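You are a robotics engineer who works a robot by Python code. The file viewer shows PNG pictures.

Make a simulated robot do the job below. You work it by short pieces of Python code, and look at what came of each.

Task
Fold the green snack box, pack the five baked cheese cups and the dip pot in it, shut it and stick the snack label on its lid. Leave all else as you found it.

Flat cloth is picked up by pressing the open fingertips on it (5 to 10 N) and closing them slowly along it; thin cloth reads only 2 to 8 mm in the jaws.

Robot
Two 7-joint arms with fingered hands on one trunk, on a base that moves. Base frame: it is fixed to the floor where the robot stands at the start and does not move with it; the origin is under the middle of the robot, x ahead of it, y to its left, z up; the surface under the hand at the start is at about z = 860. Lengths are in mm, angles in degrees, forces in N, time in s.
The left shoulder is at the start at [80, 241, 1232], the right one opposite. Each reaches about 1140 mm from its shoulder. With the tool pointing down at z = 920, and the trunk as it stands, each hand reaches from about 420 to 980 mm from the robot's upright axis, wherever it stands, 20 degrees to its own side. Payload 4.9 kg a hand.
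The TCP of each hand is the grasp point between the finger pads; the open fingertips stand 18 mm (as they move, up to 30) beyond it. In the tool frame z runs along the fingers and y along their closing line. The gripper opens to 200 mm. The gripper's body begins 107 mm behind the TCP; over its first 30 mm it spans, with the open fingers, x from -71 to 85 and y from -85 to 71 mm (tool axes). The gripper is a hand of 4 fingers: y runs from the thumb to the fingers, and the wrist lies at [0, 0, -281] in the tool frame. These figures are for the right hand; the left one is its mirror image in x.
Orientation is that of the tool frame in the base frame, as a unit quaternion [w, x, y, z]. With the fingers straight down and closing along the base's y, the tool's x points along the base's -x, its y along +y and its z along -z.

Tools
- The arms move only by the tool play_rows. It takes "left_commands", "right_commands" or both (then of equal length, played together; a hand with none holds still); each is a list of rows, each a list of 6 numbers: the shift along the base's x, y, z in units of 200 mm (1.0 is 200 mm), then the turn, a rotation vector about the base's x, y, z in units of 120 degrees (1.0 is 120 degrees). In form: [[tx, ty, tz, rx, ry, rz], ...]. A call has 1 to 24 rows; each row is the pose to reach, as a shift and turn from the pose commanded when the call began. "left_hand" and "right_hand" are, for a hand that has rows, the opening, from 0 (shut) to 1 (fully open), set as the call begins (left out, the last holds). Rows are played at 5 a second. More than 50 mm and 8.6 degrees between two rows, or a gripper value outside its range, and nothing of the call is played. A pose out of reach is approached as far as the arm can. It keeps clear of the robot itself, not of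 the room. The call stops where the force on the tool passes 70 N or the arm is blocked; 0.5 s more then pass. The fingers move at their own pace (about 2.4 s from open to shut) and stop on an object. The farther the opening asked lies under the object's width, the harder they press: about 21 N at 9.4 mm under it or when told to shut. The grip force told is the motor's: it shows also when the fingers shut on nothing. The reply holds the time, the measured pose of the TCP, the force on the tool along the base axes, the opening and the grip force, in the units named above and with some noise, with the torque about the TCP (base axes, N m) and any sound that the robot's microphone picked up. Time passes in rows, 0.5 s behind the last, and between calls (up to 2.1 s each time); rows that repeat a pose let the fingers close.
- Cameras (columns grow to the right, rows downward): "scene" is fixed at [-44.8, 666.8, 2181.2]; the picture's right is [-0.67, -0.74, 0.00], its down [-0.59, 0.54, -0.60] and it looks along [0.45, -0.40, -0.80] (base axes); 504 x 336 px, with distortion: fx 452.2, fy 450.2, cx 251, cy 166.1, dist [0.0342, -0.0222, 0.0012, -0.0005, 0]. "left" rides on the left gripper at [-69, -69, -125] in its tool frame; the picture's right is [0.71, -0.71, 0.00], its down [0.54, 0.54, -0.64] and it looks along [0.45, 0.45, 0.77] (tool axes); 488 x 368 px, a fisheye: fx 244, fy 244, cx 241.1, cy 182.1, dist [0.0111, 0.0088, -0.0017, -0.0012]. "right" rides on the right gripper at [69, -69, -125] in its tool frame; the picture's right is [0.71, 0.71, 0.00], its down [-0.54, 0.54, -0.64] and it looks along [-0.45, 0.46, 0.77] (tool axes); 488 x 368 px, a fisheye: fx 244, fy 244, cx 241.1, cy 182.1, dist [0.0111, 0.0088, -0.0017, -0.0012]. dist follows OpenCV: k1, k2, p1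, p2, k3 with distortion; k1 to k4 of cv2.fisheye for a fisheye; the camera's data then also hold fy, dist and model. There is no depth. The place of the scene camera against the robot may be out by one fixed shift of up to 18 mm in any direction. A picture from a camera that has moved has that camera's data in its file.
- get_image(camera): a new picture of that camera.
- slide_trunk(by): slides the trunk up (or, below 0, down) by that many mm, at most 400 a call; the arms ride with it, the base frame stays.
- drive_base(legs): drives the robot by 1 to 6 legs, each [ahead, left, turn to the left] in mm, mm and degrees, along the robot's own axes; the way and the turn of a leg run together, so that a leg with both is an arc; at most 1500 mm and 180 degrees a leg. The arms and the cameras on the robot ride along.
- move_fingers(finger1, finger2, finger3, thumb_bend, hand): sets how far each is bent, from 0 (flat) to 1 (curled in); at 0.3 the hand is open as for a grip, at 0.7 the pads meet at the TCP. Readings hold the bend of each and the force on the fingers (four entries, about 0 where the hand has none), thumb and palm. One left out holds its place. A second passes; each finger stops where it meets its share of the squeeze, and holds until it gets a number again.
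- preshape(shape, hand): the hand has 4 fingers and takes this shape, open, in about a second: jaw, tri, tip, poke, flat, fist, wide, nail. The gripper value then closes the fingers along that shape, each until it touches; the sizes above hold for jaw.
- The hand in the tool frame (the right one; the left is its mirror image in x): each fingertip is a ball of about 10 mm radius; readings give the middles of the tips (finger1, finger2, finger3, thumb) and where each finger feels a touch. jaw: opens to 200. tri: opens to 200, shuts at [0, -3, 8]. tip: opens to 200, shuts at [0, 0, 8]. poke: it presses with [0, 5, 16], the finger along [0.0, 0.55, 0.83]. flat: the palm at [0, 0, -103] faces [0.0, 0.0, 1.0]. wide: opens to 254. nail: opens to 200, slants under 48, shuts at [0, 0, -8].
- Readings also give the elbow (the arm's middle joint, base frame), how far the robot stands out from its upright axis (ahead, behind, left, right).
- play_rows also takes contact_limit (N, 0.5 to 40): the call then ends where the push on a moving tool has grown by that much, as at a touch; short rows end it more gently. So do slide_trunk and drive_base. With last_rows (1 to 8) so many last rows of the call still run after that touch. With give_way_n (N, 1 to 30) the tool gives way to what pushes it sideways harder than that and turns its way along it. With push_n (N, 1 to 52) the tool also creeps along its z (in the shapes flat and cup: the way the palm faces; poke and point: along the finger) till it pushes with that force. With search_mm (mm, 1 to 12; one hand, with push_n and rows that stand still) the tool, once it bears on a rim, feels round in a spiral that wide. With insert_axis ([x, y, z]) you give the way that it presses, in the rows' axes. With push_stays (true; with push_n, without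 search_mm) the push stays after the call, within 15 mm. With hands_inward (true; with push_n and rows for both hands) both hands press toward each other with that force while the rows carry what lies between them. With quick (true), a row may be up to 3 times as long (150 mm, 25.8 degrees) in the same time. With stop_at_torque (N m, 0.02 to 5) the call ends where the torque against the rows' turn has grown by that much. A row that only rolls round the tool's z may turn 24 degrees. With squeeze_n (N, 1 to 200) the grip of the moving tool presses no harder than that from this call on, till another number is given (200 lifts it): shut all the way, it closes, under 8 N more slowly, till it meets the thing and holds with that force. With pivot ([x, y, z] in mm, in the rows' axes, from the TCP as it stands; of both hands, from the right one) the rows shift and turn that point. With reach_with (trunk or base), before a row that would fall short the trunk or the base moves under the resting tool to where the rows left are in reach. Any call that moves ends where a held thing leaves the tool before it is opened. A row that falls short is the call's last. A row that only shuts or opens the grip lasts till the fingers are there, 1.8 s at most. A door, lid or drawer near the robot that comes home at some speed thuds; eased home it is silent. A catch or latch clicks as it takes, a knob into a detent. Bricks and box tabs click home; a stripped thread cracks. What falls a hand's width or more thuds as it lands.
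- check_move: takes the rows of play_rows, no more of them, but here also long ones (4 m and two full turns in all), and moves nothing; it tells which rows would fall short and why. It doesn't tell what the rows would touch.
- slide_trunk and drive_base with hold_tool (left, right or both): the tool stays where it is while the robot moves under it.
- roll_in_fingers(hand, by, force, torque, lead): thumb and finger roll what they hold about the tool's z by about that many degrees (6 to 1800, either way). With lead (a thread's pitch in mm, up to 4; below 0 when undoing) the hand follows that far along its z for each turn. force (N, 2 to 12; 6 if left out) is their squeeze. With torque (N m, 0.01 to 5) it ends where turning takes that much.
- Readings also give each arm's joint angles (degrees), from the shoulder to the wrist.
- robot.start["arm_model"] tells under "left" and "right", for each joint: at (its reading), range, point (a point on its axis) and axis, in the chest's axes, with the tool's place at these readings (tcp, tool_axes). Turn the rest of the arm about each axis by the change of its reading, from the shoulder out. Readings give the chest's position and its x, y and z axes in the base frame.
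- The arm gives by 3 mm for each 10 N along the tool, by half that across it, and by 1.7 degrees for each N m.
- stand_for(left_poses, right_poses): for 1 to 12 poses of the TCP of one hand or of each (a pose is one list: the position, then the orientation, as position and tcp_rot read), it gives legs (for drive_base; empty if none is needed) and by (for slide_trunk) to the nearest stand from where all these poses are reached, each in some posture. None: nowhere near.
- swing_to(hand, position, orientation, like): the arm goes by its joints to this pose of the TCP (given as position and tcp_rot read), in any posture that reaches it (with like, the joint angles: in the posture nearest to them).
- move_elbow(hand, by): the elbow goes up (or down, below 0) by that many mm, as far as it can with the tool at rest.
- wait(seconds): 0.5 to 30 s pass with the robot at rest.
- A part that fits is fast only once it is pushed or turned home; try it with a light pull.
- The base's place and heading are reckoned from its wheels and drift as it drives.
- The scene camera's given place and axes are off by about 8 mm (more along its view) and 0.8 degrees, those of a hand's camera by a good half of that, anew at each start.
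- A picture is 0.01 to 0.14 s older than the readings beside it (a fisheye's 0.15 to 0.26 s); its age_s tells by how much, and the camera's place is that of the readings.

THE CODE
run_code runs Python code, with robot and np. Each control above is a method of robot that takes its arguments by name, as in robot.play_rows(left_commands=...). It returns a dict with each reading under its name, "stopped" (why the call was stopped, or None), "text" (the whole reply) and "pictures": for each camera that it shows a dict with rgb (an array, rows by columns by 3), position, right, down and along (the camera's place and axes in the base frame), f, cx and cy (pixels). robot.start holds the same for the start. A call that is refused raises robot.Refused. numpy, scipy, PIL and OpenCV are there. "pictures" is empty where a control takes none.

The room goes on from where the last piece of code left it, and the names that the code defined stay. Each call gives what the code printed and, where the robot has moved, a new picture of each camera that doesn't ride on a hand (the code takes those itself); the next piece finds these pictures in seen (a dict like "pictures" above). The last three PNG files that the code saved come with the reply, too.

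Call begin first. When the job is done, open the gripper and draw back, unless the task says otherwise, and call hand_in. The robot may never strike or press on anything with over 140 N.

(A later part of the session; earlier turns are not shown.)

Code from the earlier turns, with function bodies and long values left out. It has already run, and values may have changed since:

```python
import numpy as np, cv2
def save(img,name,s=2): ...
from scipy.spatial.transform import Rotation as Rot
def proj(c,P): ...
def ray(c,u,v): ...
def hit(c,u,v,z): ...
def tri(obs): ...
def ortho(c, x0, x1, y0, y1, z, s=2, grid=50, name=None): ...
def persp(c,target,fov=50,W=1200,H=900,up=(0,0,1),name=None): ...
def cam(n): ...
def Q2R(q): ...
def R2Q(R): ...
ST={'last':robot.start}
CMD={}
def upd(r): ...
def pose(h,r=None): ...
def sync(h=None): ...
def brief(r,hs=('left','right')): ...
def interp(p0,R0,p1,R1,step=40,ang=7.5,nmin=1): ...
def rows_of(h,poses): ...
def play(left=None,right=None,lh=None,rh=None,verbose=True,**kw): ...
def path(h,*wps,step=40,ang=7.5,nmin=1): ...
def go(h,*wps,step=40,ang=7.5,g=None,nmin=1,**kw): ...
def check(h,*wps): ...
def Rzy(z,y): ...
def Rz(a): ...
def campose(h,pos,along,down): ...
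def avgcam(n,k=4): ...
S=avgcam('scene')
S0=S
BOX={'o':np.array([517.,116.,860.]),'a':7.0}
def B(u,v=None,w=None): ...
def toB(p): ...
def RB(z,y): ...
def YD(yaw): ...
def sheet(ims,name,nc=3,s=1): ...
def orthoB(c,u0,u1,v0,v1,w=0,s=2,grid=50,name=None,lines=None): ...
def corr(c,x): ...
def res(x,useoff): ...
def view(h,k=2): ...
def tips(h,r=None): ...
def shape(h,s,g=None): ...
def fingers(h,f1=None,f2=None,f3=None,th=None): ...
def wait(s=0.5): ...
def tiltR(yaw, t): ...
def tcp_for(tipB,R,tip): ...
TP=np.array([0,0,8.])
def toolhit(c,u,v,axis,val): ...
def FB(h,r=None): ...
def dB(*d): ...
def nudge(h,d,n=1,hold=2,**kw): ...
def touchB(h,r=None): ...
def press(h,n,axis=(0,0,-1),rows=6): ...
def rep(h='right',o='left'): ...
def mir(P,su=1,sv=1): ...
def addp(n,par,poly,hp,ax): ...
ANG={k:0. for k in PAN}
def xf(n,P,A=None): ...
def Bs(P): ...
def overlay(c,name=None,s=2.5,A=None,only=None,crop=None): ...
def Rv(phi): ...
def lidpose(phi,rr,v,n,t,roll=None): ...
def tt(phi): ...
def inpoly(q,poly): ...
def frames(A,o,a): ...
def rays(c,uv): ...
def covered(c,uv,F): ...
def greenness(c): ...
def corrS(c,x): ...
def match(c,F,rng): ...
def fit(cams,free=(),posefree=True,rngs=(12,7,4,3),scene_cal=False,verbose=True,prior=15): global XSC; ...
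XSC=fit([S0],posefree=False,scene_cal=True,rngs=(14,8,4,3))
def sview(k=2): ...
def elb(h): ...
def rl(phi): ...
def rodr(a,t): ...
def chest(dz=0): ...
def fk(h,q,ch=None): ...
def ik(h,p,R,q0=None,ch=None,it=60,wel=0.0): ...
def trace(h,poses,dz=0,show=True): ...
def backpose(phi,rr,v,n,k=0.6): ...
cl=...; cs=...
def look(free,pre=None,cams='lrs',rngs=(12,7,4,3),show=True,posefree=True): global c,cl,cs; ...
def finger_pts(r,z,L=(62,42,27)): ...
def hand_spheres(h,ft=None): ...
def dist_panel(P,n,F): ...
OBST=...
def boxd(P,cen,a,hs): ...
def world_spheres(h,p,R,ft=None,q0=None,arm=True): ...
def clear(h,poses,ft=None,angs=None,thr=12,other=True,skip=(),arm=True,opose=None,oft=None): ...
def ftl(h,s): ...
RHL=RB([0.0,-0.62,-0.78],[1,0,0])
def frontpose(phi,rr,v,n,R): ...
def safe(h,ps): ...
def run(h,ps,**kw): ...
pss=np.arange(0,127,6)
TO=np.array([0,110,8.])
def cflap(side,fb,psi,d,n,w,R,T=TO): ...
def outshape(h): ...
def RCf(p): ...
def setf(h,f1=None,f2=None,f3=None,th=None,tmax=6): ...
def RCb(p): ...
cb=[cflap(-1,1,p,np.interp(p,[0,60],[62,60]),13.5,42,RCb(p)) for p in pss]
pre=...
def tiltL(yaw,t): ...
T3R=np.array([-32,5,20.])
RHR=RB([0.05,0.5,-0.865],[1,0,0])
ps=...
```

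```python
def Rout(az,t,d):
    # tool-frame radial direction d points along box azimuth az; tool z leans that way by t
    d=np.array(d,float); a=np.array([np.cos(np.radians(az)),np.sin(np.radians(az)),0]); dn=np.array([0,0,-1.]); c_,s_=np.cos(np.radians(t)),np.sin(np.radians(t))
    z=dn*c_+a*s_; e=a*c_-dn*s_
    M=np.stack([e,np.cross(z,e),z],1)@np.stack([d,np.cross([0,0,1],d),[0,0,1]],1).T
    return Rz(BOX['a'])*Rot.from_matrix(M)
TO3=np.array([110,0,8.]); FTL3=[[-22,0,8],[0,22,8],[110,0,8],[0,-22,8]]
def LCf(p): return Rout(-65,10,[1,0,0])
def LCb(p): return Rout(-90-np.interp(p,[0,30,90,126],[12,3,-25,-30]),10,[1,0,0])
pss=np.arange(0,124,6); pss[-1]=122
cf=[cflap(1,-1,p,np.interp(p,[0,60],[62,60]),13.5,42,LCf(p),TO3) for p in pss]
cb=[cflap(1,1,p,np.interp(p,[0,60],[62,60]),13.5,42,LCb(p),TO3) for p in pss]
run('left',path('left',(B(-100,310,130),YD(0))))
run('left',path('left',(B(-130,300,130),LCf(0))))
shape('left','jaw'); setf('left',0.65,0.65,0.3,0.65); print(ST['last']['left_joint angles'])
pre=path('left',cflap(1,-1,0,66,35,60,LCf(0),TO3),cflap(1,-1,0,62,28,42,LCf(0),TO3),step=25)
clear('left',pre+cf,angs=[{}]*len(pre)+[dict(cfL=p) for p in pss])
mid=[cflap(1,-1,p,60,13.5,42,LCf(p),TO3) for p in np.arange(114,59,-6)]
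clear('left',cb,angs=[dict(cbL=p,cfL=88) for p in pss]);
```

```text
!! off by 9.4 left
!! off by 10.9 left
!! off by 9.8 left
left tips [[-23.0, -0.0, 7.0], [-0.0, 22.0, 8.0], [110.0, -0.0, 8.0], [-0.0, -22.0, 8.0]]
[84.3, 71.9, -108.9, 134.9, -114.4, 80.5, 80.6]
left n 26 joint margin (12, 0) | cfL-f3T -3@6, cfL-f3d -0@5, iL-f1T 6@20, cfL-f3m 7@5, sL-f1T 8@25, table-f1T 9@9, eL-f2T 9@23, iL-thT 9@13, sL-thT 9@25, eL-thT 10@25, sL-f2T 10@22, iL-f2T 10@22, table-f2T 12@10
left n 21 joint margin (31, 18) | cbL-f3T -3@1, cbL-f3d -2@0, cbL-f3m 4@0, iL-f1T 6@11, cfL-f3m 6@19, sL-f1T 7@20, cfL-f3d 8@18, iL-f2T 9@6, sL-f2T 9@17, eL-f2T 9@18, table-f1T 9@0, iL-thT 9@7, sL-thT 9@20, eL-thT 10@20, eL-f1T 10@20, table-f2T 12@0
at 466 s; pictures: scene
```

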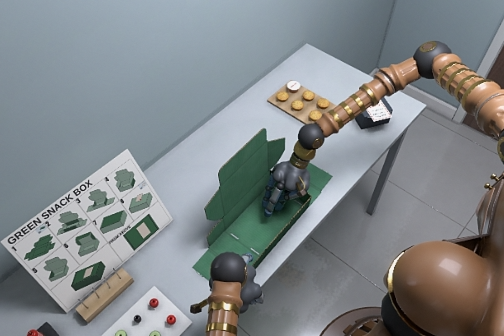

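```python
def rs(h):
    ps=[]
    for k in range(2): wait(0.5); ps.append(pose(h))
    CMD[h]=(np.mean([p for p,R in ps],0),ps[-1][1])
rs('left')
pre=path('left',cflap(1,-1,0,66,38,60,LCf(0),TO3),cflap(1,-1,0,62,30,42,LCf(0),TO3),step=25)
run('left',pre); run('left',cf+[cf[-1]]*2,contact_limit=6); print(FB('left'),touchB('left'),FB('right'))
run('left',mid); ANG['cfL']=86
pre=path('left',(tcp_for((0,232,44),LCf(0),TO3),LCf(0)),(tcp_for((112,232,44),LCb(0),TO3),LCb(0)),cflap(1,1,0,62,31,42,LCb(0),TO3),step=25)
clear('left',pre)
look(['front','cfL'])
```

```text
[ 0.42732141  0.88283431 -0.36      ] [None, None, array([-21.2,  87.7,  36.8]), None] [ 0.06510069  1.02282056 20.39      ]
left n 14 joint margin (26, 0) | beads-f1d -8@7, pins-f1p -5@11, pins-f1m -2@11, beads-f1m -1@5, beads-f1T 4@10, table-f1T 9@13, iL-thT 10@0, iL-f2T 12@1, table-f2T 12@13
box [500.4 126.8 860. ] 9.37 {'front': np.float64(87.4), 'cfL': np.float64(86.0)} med res 0.43 {'sL': 4, 'dL': 43, 'cfL': 7, 'iL': 66, 'cfR': 5, 'base': 38, 'front': 92, 'eL': 23, 'cbL': 51, 'iR': 28, 'cbR': 6, 'eR': 17, 'tuck': 47, 'lid': 3, 'back': 1, 'dR': 29, 'sR': 1}
at 479 s; pictures: scene, a.png, b.png
```

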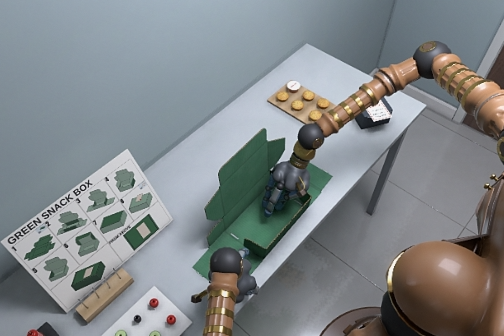

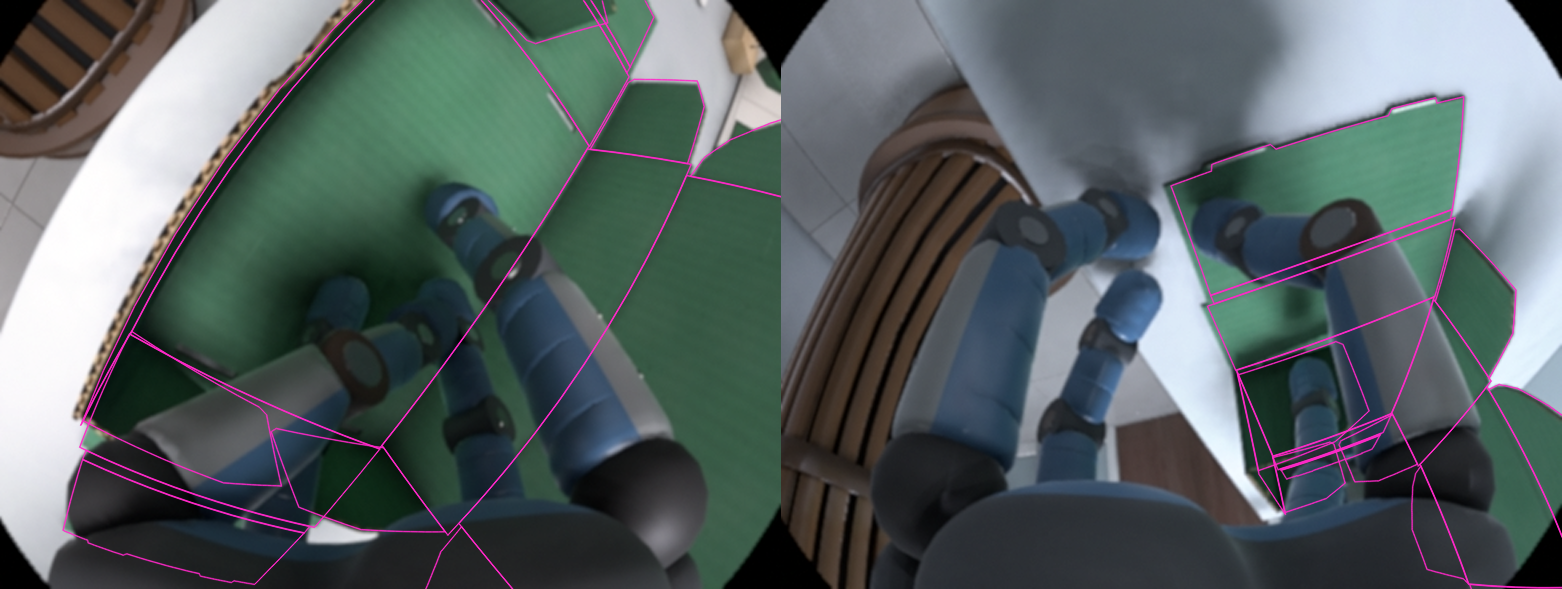

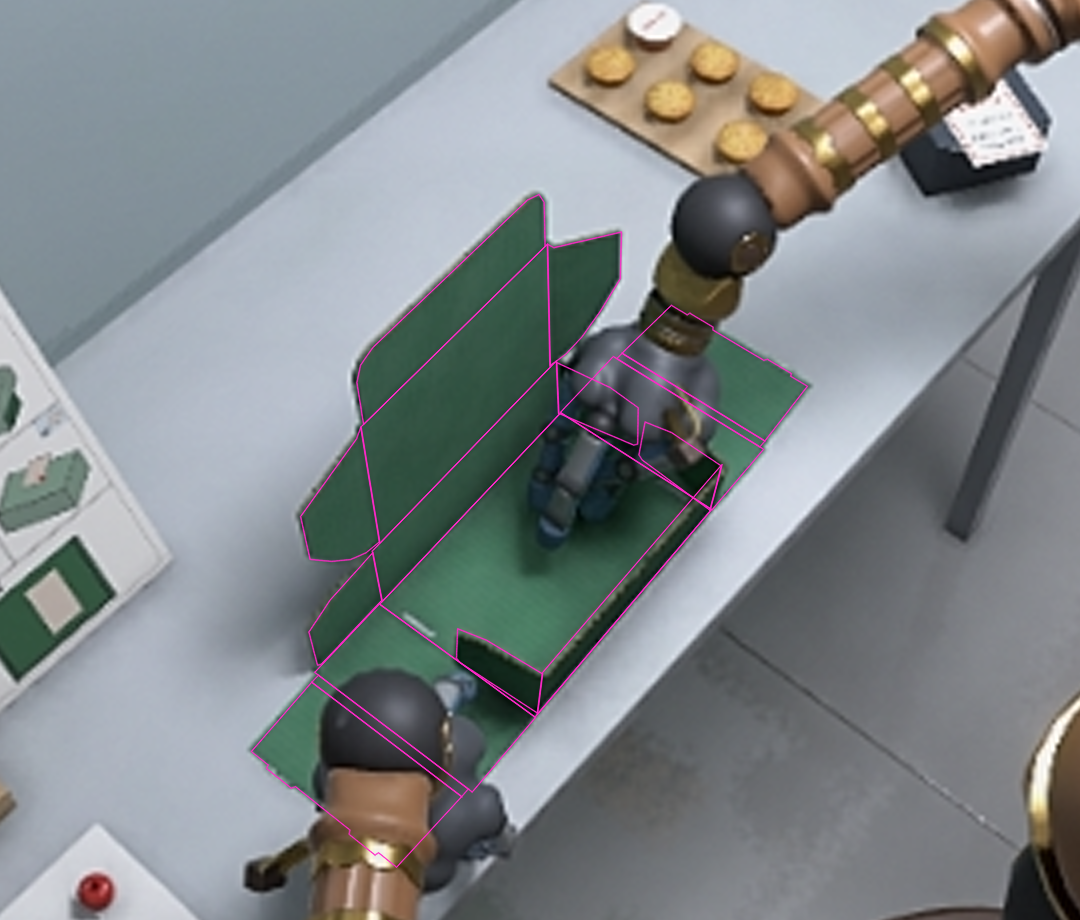

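```python
S0c=corrS(S0,XSC)
ortho(corrS(S,XSC) if False else corrS(robot.start['pictures']['scene'],XSC),300,950,250,850,860,1.8,name='a.png')
for nm,(u,v),z in [('tray1',(463,858),863),('tray2',(577,968),863),('blk1',(400,845),860),('blk2',(368,805),885),('blk3',(265,968),860),('blk4',(226,928),885),('brd1',(520,662),860),('brd2',(200,938),860)]:
    P=hit(S0c,u/3-0.33,v/3-0.33,z); print(nm,P.round(0),toB(P).round(0))
for nm,(u,v) in [('b1',(1019,372)),('b2',(948,389)),('b3',(1016,325))]:
    P=hit(S0c,u/3-0.33,v/3-0.33,868); print(nm,P.round(0),toB(P).round(0))
```

```text
tray1 [559. 545. 863.] [126. 403.   3.]
tray2 [392. 526. 863.] [-42. 412.   3.]
blk1 [615. 584. 860.] [188. 433.   0.]
blk2 [662. 587. 885.] [234. 427.  25.]
blk3 [597. 750. 860.] [196. 599.   0.]
blk4 [644. 757. 885.] [245. 598.  25.]
brd1 [709. 365. 860.] [244. 202.   0.]
brd2 [666. 782. 860.] [270. 620.   0.]
b1 [ 621. -377.  868.] [  37. -517.    8.]
b2 [ 663. -287.  868.] [  93. -434.    8.]
b3 [ 681. -439.  868.] [  86. -587.    8.]
at 479 s; pictures: a.png
```

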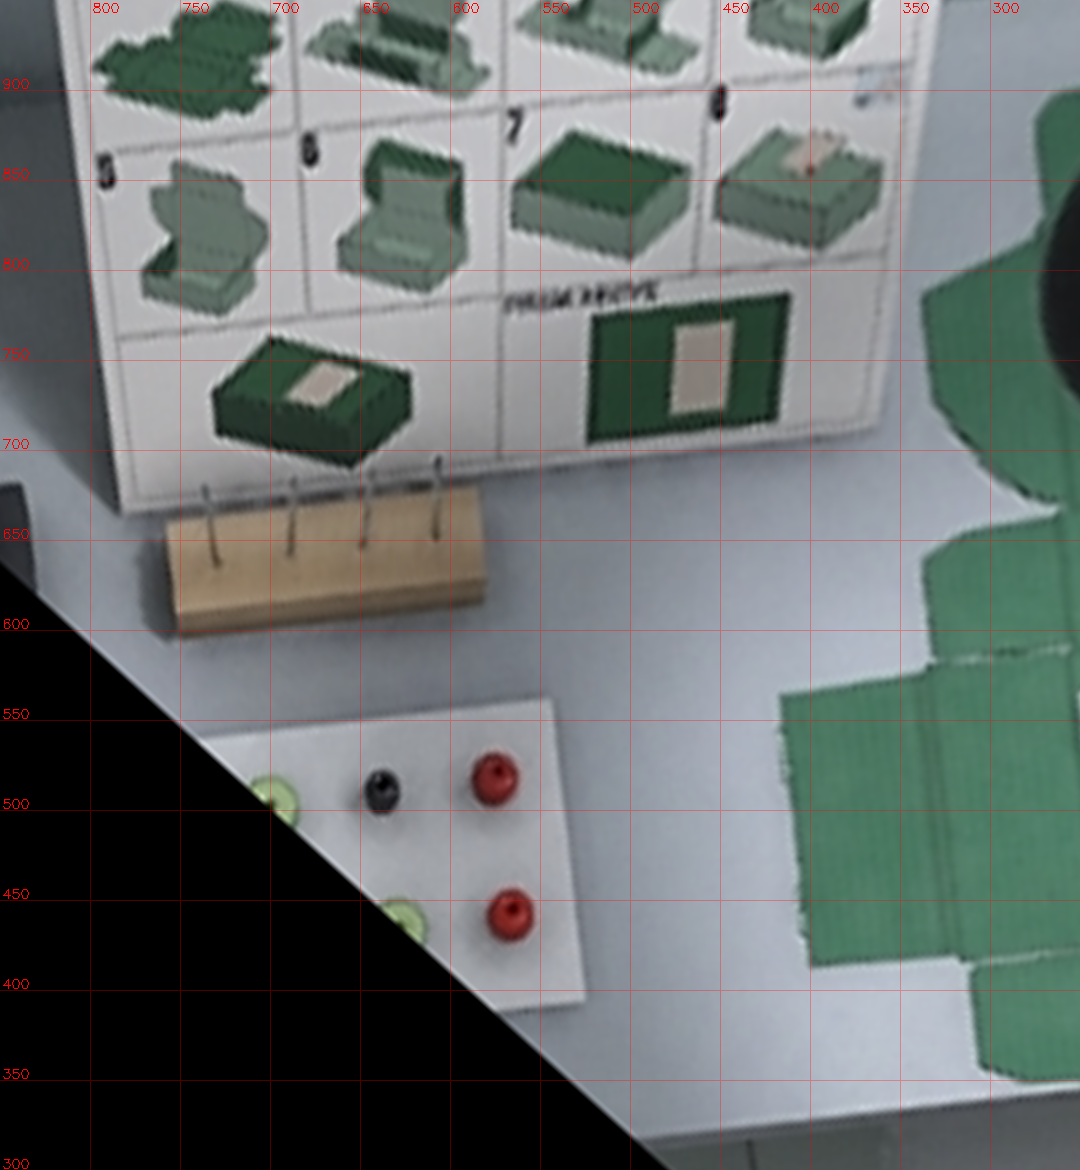

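```python
OBST.update({'beads':((460.6,664.6,860),6.6,(62,108,34)),'tray':((460.6,664.6,860),6.6,(84,130,5)),'pins':((630,670,860),6.6,(8,68,110)),'block':((630,670,860),6.6,(27,86,27)),'cups':((790,-348,860),6.6,(128,80,50))})
pre=path('left',(tcp_for((20,218,46),LCf(0),TO3),LCf(0)),(tcp_for((112,218,46),LCb(0),TO3),LCb(0)),cflap(1,1,0,62,31,42,LCb(0),TO3),step=20)
res=clear('left',pre,thr=25)
if min(v[0] for v in res.values())>2:
    run('left',pre,contact_limit=5); run('left',cb+[cb[-1]]*2,contact_limit=6); print(FB('left'),touchB('left'),FB('right'))
    run('left',[cflap(1,1,p,60,13.5,42,LCb(p),TO3) for p in np.arange(114,59,-6)]); ANG['cbL']=86
    run('left',path('left',(tcp_for((0,200,80),Rout(-90,10,[1,0,0]),TO3),Rout(-90,10,[1,0,0]))))
    look(['front','back','lid','cbL'])
```

```text
left n 15 joint margin (27, 0) | cbL-f3T 3@9, table-f1T 9@14, iL-f1T 10@0, iL-thT 10@0, iL-f2T 11@1, cbL-f3d 11@9, table-f2T 12@14, table-thT 12@14, table-f1d 17@14, cbL-f3m 19@14, iL-thd 21@0, iL-f2d 22@1, table-f2d 22@14, table-thd 23@14, iL-f1d 23@0
[-0.35738321  0.41373572  0.19      ] [None, None, array([14.2, 87.3, 32.7]), None] [-0.6992477   3.56145373 23.06      ]
box [500.5 127.7 860. ] 9.31 {'front': np.float64(86.4), 'back': np.float64(86.9), 'lid': np.float64(0.8), 'cbL': np.float64(84.3)} med res 0.43 {'sL': 2, 'cfL': 12, 'dL': 57, 'iL': 52, 'tuck': 56, 'front': 86, 'base': 37, 'eL': 33, 'lid': 11, 'back': 17, 'cbL': 22, 'dR': 55, 'iR': 25, 'cbR': 6, 'cfR': 3, 'eR': 18, 'sR': 2}
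at 504 s; pictures: scene, a.png, b.png
```

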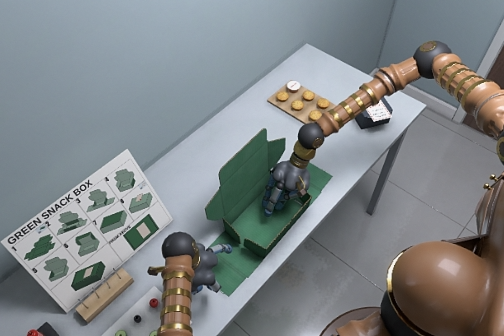

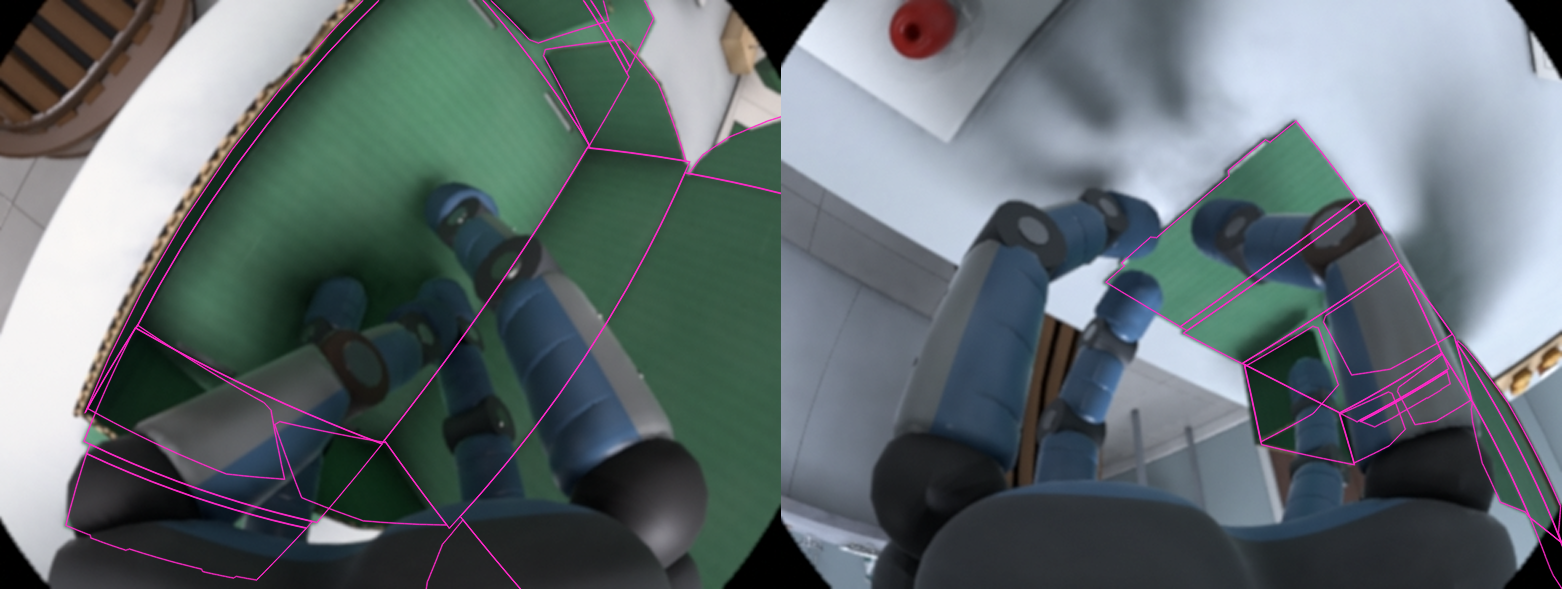

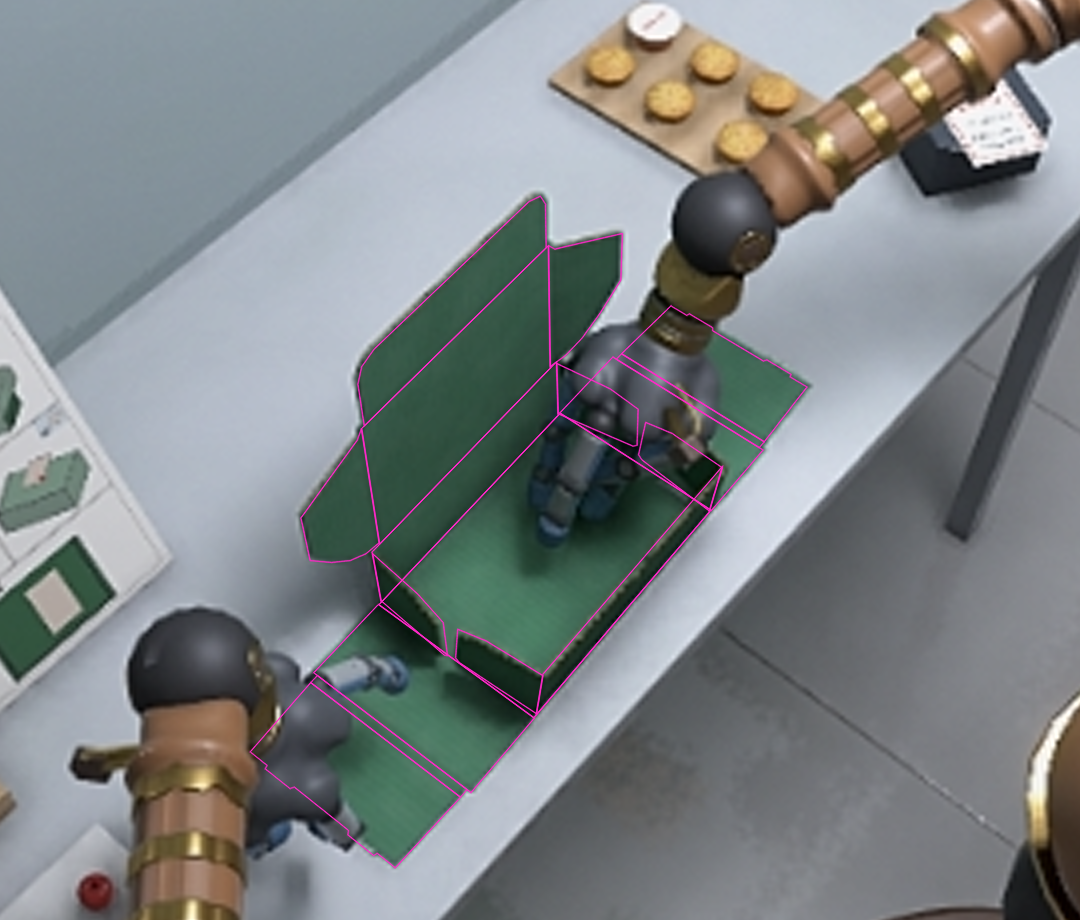

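```python
run('left',path('left',(B(-10,320,140),YD(135))))
shape('left','poke'); wait(2.0)
RS=tiltR(180,40)
ps=path('left',(tcp_for((0,305,70),tiltR(175,30),TP),tiltR(175,30)),(tcp_for((0,305,30),RS,TP),RS),(tcp_for((0,305,18),RS,TP),RS),step=25)
clear('left',ps,thr=25); run('left',ps); rs('left'); print(ST['last']['left_joint angles'])
r=go('left',(tcp_for((0,305,4),RS,TP),RS),step=2,contact_limit=2,verbose=False)
def repl(): rep('left','right')
r=wait(0.5); repl()
for d in [6,3,2,2,2,2]:
    r=nudge('left',(0,-d,0),n=2); repl()
    if abs(FB('left')[1])>3+0.3*FB('left')[2]: break
```

```text
left n 10 joint margin (27, 8) | table-thT 8@9, table-thd 14@9, iL-thT 15@9, table-thm 23@9, beads-thp 25@9
[81.2, 52.3, -96.7, 93.8, -89.3, 76.2, 101.7]
[2.000e-01 3.056e+02 1.020e+01] [ 0.2 -0.1  1. ] [  1.  303.1   1.7] | hold [-0.4  2.6 22. ] None
[2.000e-01 2.988e+02 1.010e+01] [-0.   0.2  1.9] [  1.  292.6   2. ] | hold [ 0.1  3.6 22.7] None
[ -0.6 295.6   8.9] [0.1 1.3 4.2] [ -0.8 296.6   0. ] | hold [-0.2  4.8 23. ] None
[ -0.8 294.9   8.9] [-0.6  1.8  5.1] [1.100e+00 2.918e+02 1.000e-01] | hold [ 0.2  5.3 22.4] None
[ -0.5 292.5   9.4] [-0.4  2.3  5.9] [ -0.3 289.3   0.8] | hold [ 0.1  5.4 22.4] None
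[ -1.5 290.7   9.7] [0.5 4.1 5.8] [ -0.3 285.2   2.5] | hold [ 0.8  4.1 20.9] None
[ -1.1 292.1   8.2] [-0.9  7.8  6.9] [ -1.3 287.    0.5] | hold [ 0.4 -0.9 22.2] None
at 523 s; pictures: scene
```

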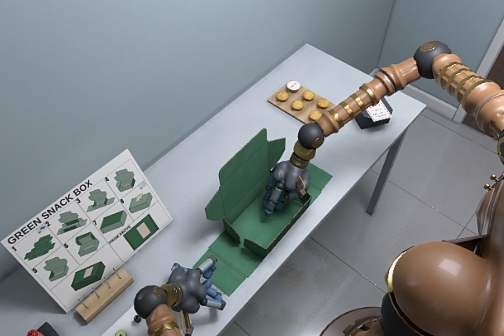

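```python
r=nudge('left',(0,0,3),n=3,hold=2,push_n=5,insert_axis=list(dB(0,-1,0))); repl()
for k in range(6):
    r=nudge('left',(0,-0.25*k,5),n=3,hold=2,push_n=5,insert_axis=list(dB(0,-1,0))); repl()
    if not r.get('left_touch') or abs(FB('left')[1])<1.5: break
look(['eL','sL','iL'],dict(eL=5,sL=5,iL=5))
```

```text
[  0.5 291.6  10.1] [-0.5  5.   3.5] [  0.7 285.3   3.8] | hold [ 0.3  1.3 20.6] None
[  1.7 291.8  11.9] [0.1 4.9 0.1] [  0.5 286.1   2.2] | hold [-0.4 -2.1 21.2] None
[ -1.6 290.6  22.1] [-0.2  5.6  0.2] [ -1.9 285.1  11.5] | hold [-0.5 -0.2 24.2] None
[  0.  290.6  25.5] [0.7 4.2 0.3] [ -0.9 285.8  15.2] | hold [-0.4  4.  23.7] None
[  0.3 290.4  27.8] [-0.   4.5  0.6] [ -1.1 284.5  18. ] | hold [ 0.1  1.9 23.3] None
[  1.4 287.4  37.1] [-0.4  5.9  0.9] [  0.5 280.9  28.5] | hold [-0.2  2.4 20.4] None
[ -1.4 288.4  39.9] [-0.3  4.1  0.6] [ -0.8 281.8  31.1] | hold [ 0.  -1.7 20.6] None
box [500.4 126.3 860. ] 9.32 {'eL': np.float64(7.8), 'sL': np.float64(3.7), 'iL': np.float64(3.8)} med res 0.44 {'dL': 44, 'iL': 50, 'cbR': 12, 'cfR': 10, 'tuck': 52, 'base': 37, 'eL': 38, 'cbL': 27, 'back': 21, 'lid': 5, 'dR': 57, 'front': 61, 'eR': 18, 'sR': 2, 'sL': 2, 'iR': 23, 'cfL': 2}
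at 534 s; pictures: scene, a.png, b.png
```

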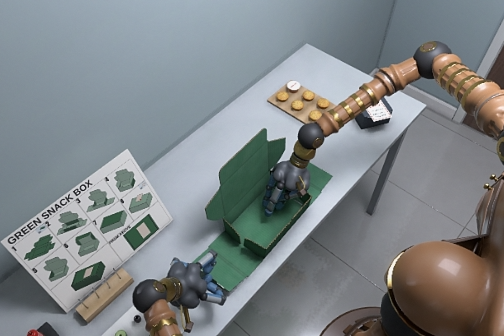

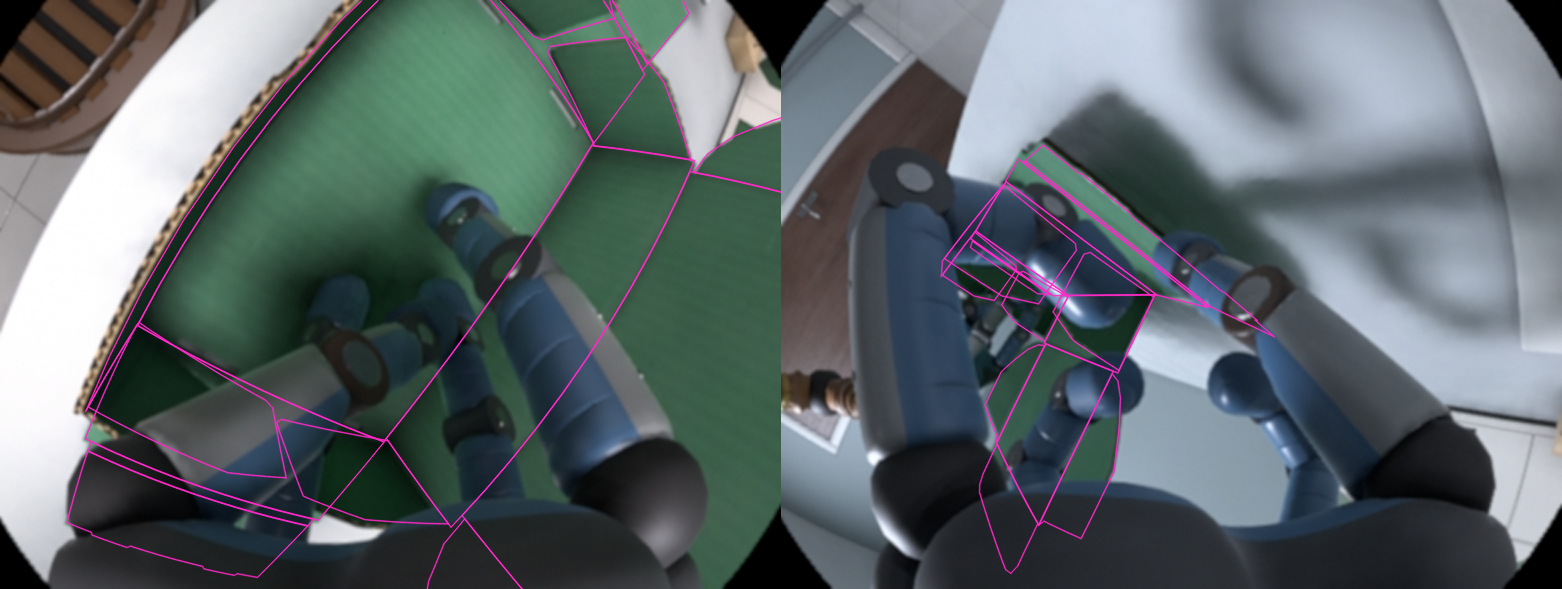

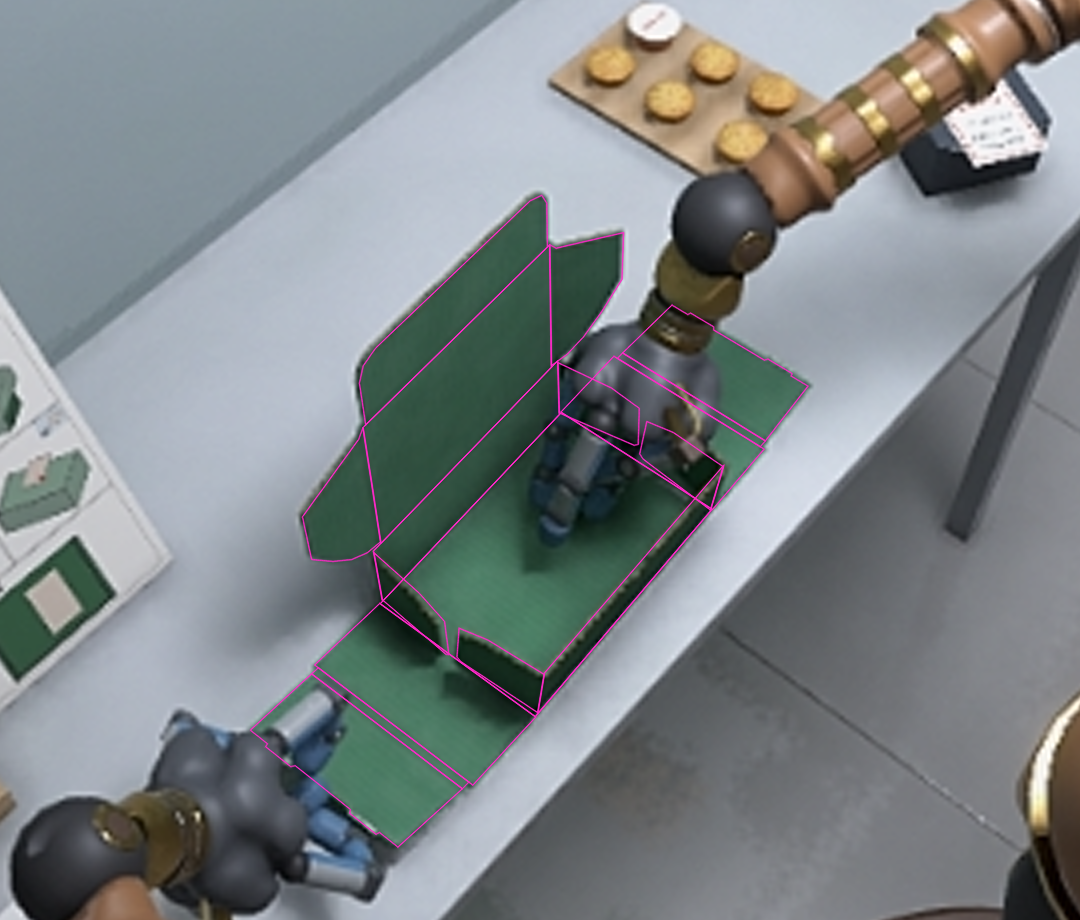

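```python
def carry(h,s,target,N=4.5,dstep=4.5,H=(124,3)):
    o='left' if h=='right' else 'right'
    for k in range(20):
        t=tips(h)[3]; y=s*t[1]-6.5-H[0]; z=t[2]-9-H[1]; al=np.arctan2(z,y); rho=np.hypot(y,z)
        if np.degrees(al)>target: break
        a2=al+np.radians(dstep); d=(-t[0]*0.3,s*rho*(np.cos(a2)-np.cos(al)),rho*(np.sin(a2)-np.sin(al))); am=(al+a2)/2
        r=nudge(h,d,n=4,hold=2,push_n=N,insert_axis=list(dB(0,-s*np.cos(am),-np.sin(am))))
        F=FB(h); Fr=s*F[1]*np.cos(a2)+F[2]*np.sin(a2); Ft=-s*F[1]*np.sin(a2)+F[2]*np.cos(a2)
        print(round(np.degrees(al),1),round(rho,1),'Fr,Ft',round(Fr,1),round(Ft,1),end=' '); rep(h,o)
        if not r.get(h+'_touch') or Fr<1.5 or rho<140: break
carry('left',1,52)
look(['eL','sL','iL'],dict(eL=48,sL=6,iL=6))
```

```text
10.1 161.5 Fr,Ft 3.7 -0.3 [-2.000e-01  2.854e+02  5.270e+01] [-0.5  3.6  0.6] [ -0.4 279.5  43.4] | hold [-0.1  0.4 23.8] None
14.7 160.2 Fr,Ft 3.4 -0.5 [  1.1 281.2  64.7] [0.  3.3 0.7] [  2.3 276.9  55.1] | hold [-0.6  0.9 22.6] None
19.3 159.6 Fr,Ft 0.2 0.1 [  0.9 267.9  73.8] [0.3 0.1 0.2] None | hold [-0.6  2.6 23.5] None
box [501.  125.8 860. ] 9.41 {'eL': np.float64(21.0), 'sL': np.float64(48.0), 'iL': np.float64(10.3)} med res 0.45 {'cfL': 8, 'dL': 49, 'iL': 3, 'cbR': 7, 'cfR': 4, 'tuck': 57, 'front': 71, 'base': 42, 'eL': 29, 'lid': 5, 'dR': 56, 'iR': 26, 'cbL': 17, 'eR': 17, 'sR': 2, 'sL': 3, 'back': 11}
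at 540 s; pictures: scene, a.png, b.png
```

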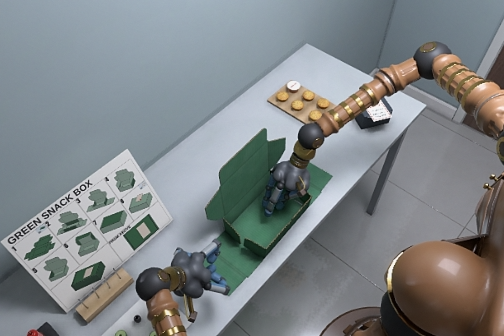

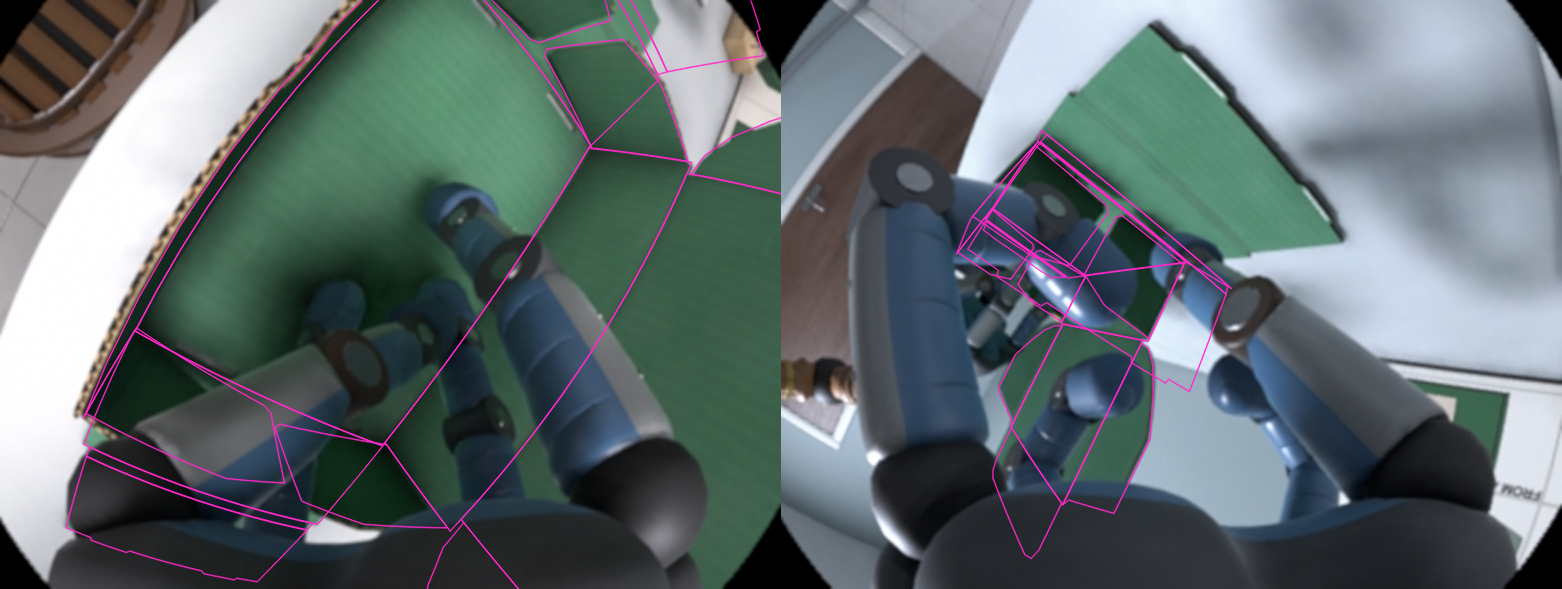

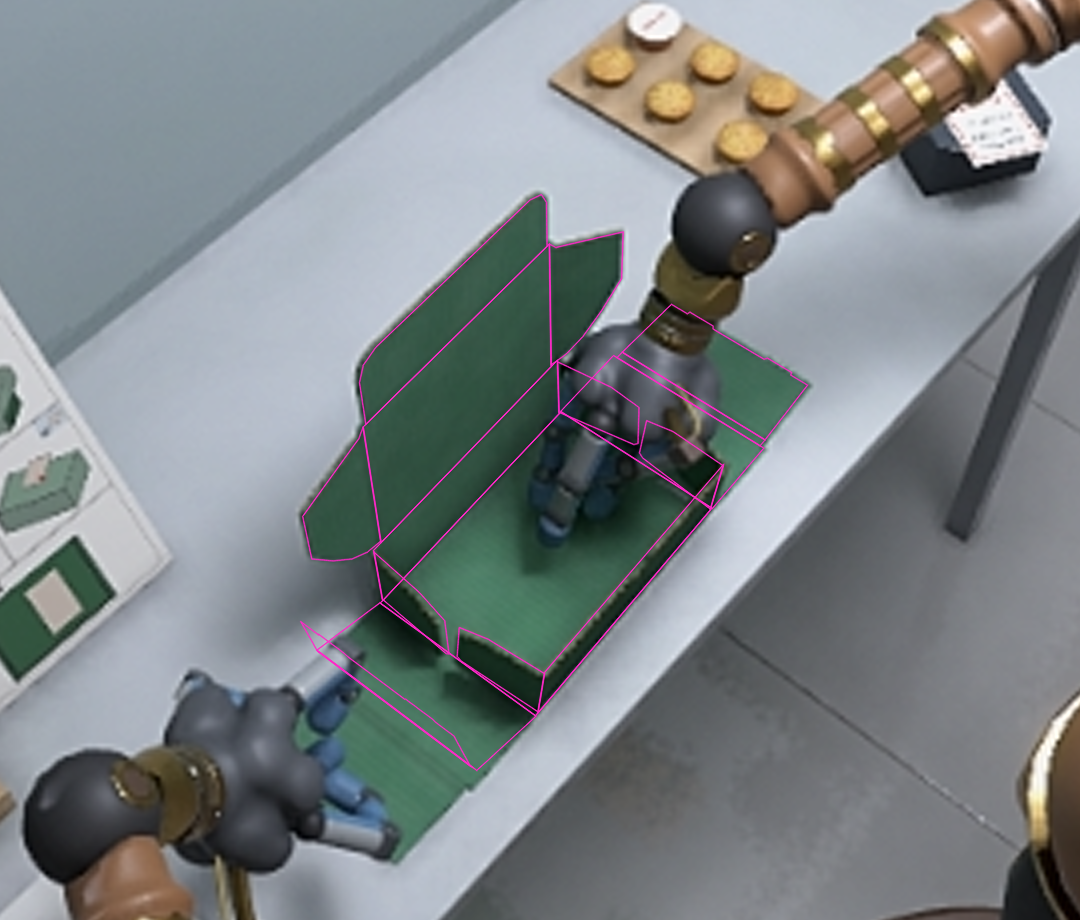

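```python
ANG.update(eL=2,sL=0,iL=0); fit([cl,cs],['eL','iL']); print(xf('iL',[[0,286,0]]))
sync('left')
go('left',(tcp_for((0,305,60),RS,TP),RS),(tcp_for((0,305,18),RS,TP),RS),verbose=False); rs('left')
r=go('left',(tcp_for((0,305,4),RS,TP),RS),step=2,contact_limit=2,verbose=False)
r=wait(0.5); repl(); cl=view('left'); save(cl['rgb'],'a.png',2)
for d in [8,3,2,2,2,2,2]:
    r=nudge('left',(0,-d,0.3),n=2); repl()
    if abs(FB('left')[1])>3+0.3*FB('left')[2]: break
cl=view('left'); save(cl['rgb'],'b.png',2)
```

```text
box [500.3 126.4 860. ] 9.54 {'eL': np.float64(1.9), 'iL': np.float64(-2.1)} med res 0.44 {'sL': 3, 'cfL': 8, 'dL': 48, 'iL': 48, 'cbR': 5, 'cfR': 7, 'tuck': 56, 'front': 51, 'base': 41, 'eL': 33, 'lid': 5, 'back': 19, 'cbL': 16, 'dR': 57, 'iR': 24, 'eR': 11, 'sR': 1}
[[  0.         285.95036693   5.16579933]]
[  1.4 304.    9.8] [ 0.4 -0.5  3.1] [  1.1 304.1   1. ] | hold [ 0.1 -1.3 21.3] None
[  0.8 298.3   9.3] [-0.6  2.9  7.4] [ -0.  293.2  -0.8] | hold [-0.3  1.  22.3] None
[  1.8 295.8   9.3] [0.1 3.1 6.6] [  2.2 296.3   0.3] | hold [ 0.2  1.1 22.6] None
[  1.3 294.7   9.6] [0.3 3.4 6.6] [  1.3 290.4   0.8] | hold [-0.   2.1 22.7] None
[  1.7 293.1   9.4] [-0.3  6.4  7.4] [  1.9 288.7   1.6] | hold [ 0.5  2.8 22.9] None
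at 550 s; pictures: scene, a.png, b.png
```

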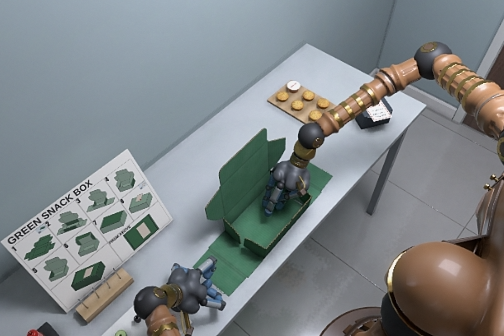

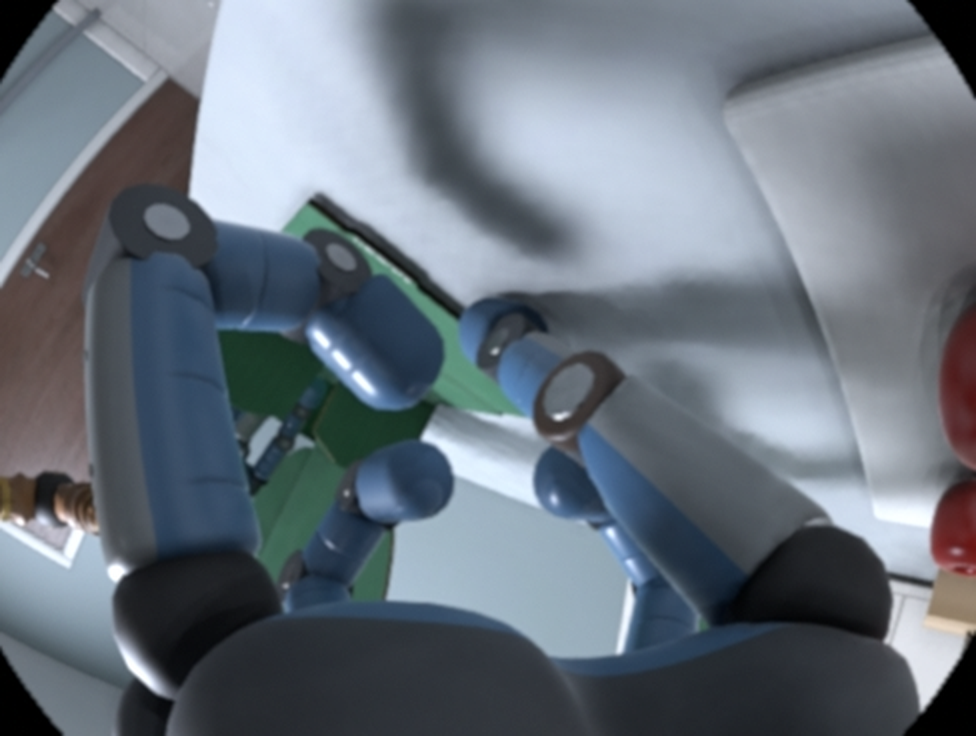

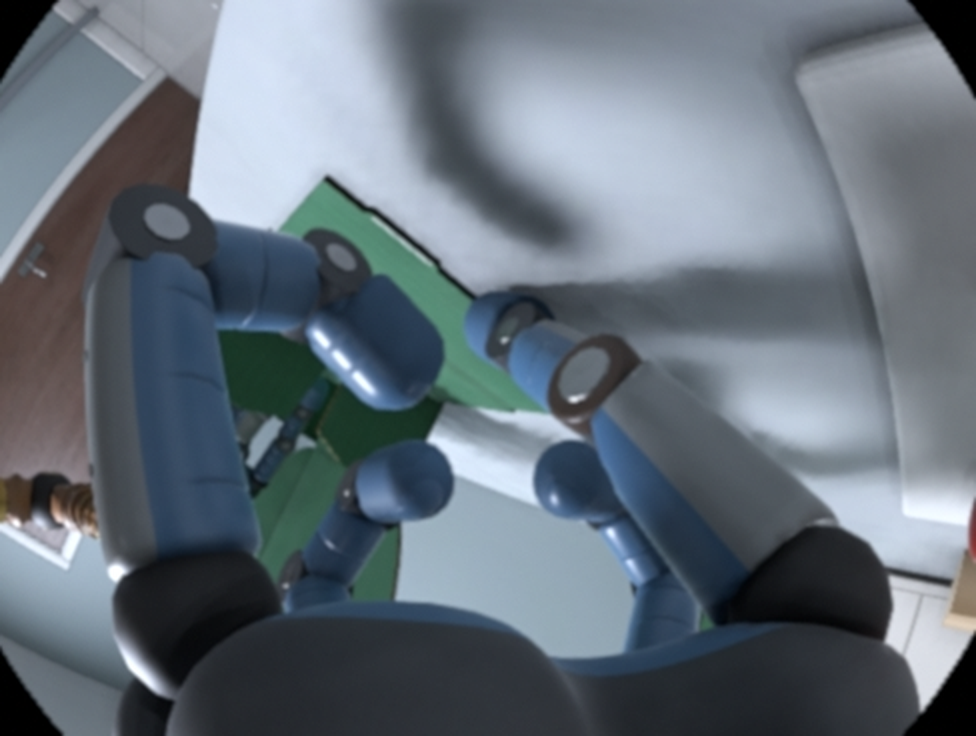

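```python
r=nudge('left',(0,0,4),n=4,hold=2,push_n=6.5,insert_axis=list(dB(0,-1,0))); repl()
def carry(h,s,target,N=6.5,dstep=7,H=(124,3),rmin=135):
    o='left' if h=='right' else 'right'
    for k in range(20):
        t=tips(h)[3]; y=s*t[1]-6.5-H[0]; z=t[2]-9-H[1]; al=np.arctan2(z,y); rho=np.hypot(y,z)
        if np.degrees(al)>target: break
        sync(h); p,R=CMD[h]; ps=[]; n=12
        for i in range(1,n+1):
            a2=al+np.radians(dstep)*i/n; rr=rho-0.6*i/n
            ps.append((p+dB(0,s*(rr*np.cos(a2)-y),rr*np.sin(a2)-z),R))
        am=(al+a2)/2
        r=play(**{h:ps+[ps[-1]]*2},verbose=False,push_n=N,insert_axis=list(dB(0,-s*np.cos(am),-np.sin(am))))
        F=FB(h); Fr=s*F[1]*np.cos(a2)+F[2]*np.sin(a2); Ft=-s*F[1]*np.sin(a2)+F[2]*np.cos(a2)
        print(round(np.degrees(al),1),round(rho,1),'Fr,Ft',round(Fr,1),round(Ft,1),end=' '); rep(h,o)
        if not r.get(h+'_touch') or Fr<1.5 or rho<rmin: break
carry('left',1,50)
look(['eL','sL','iL'],dict(eL=45,sL=8,iL=8))
```

```text
[  2.4 292.4   8.5] [-1.1  6.1  4.2] [  2.9 286.2   2.4] | hold [ 0.5  0.2 21.2] None
-1.2 161.9 Fr,Ft 5.4 0.3 [  0.7 291.1  33. ] [0.5 5.3 0.8] [  0.8 286.1  23. ] | hold [ 0.1  1.7 23.4] None
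7.4 161.9 Fr,Ft 5.3 -0.1 [  2.4 283.   49.3] [0.1 5.2 1.2] [  0.5 277.3  40.9] | hold [-0.6 -2.1 24.3] None
13.7 157.0 Fr,Ft 0.4 -0.2 [  2.  269.9  66.7] [-0.1  0.5  0. ] None | hold [-0.1  1.  22.2] None
box [500.7 125.6 860. ] 9.19 {'eL': np.float64(20.4), 'sL': np.float64(45.7), 'iL': np.float64(6.0)} med res 0.49 {'cfL': 6, 'dL': 48, 'iL': 5, 'cbR': 9, 'cfR': 5, 'tuck': 55, 'front': 74, 'base': 44, 'eL': 26, 'lid': 5, 'dR': 56, 'iR': 24, 'cbL': 17, 'eR': 17, 'sR': 2, 'sL': 3, 'back': 11}
at 563 s; pictures: scene, a.png, b.png
```

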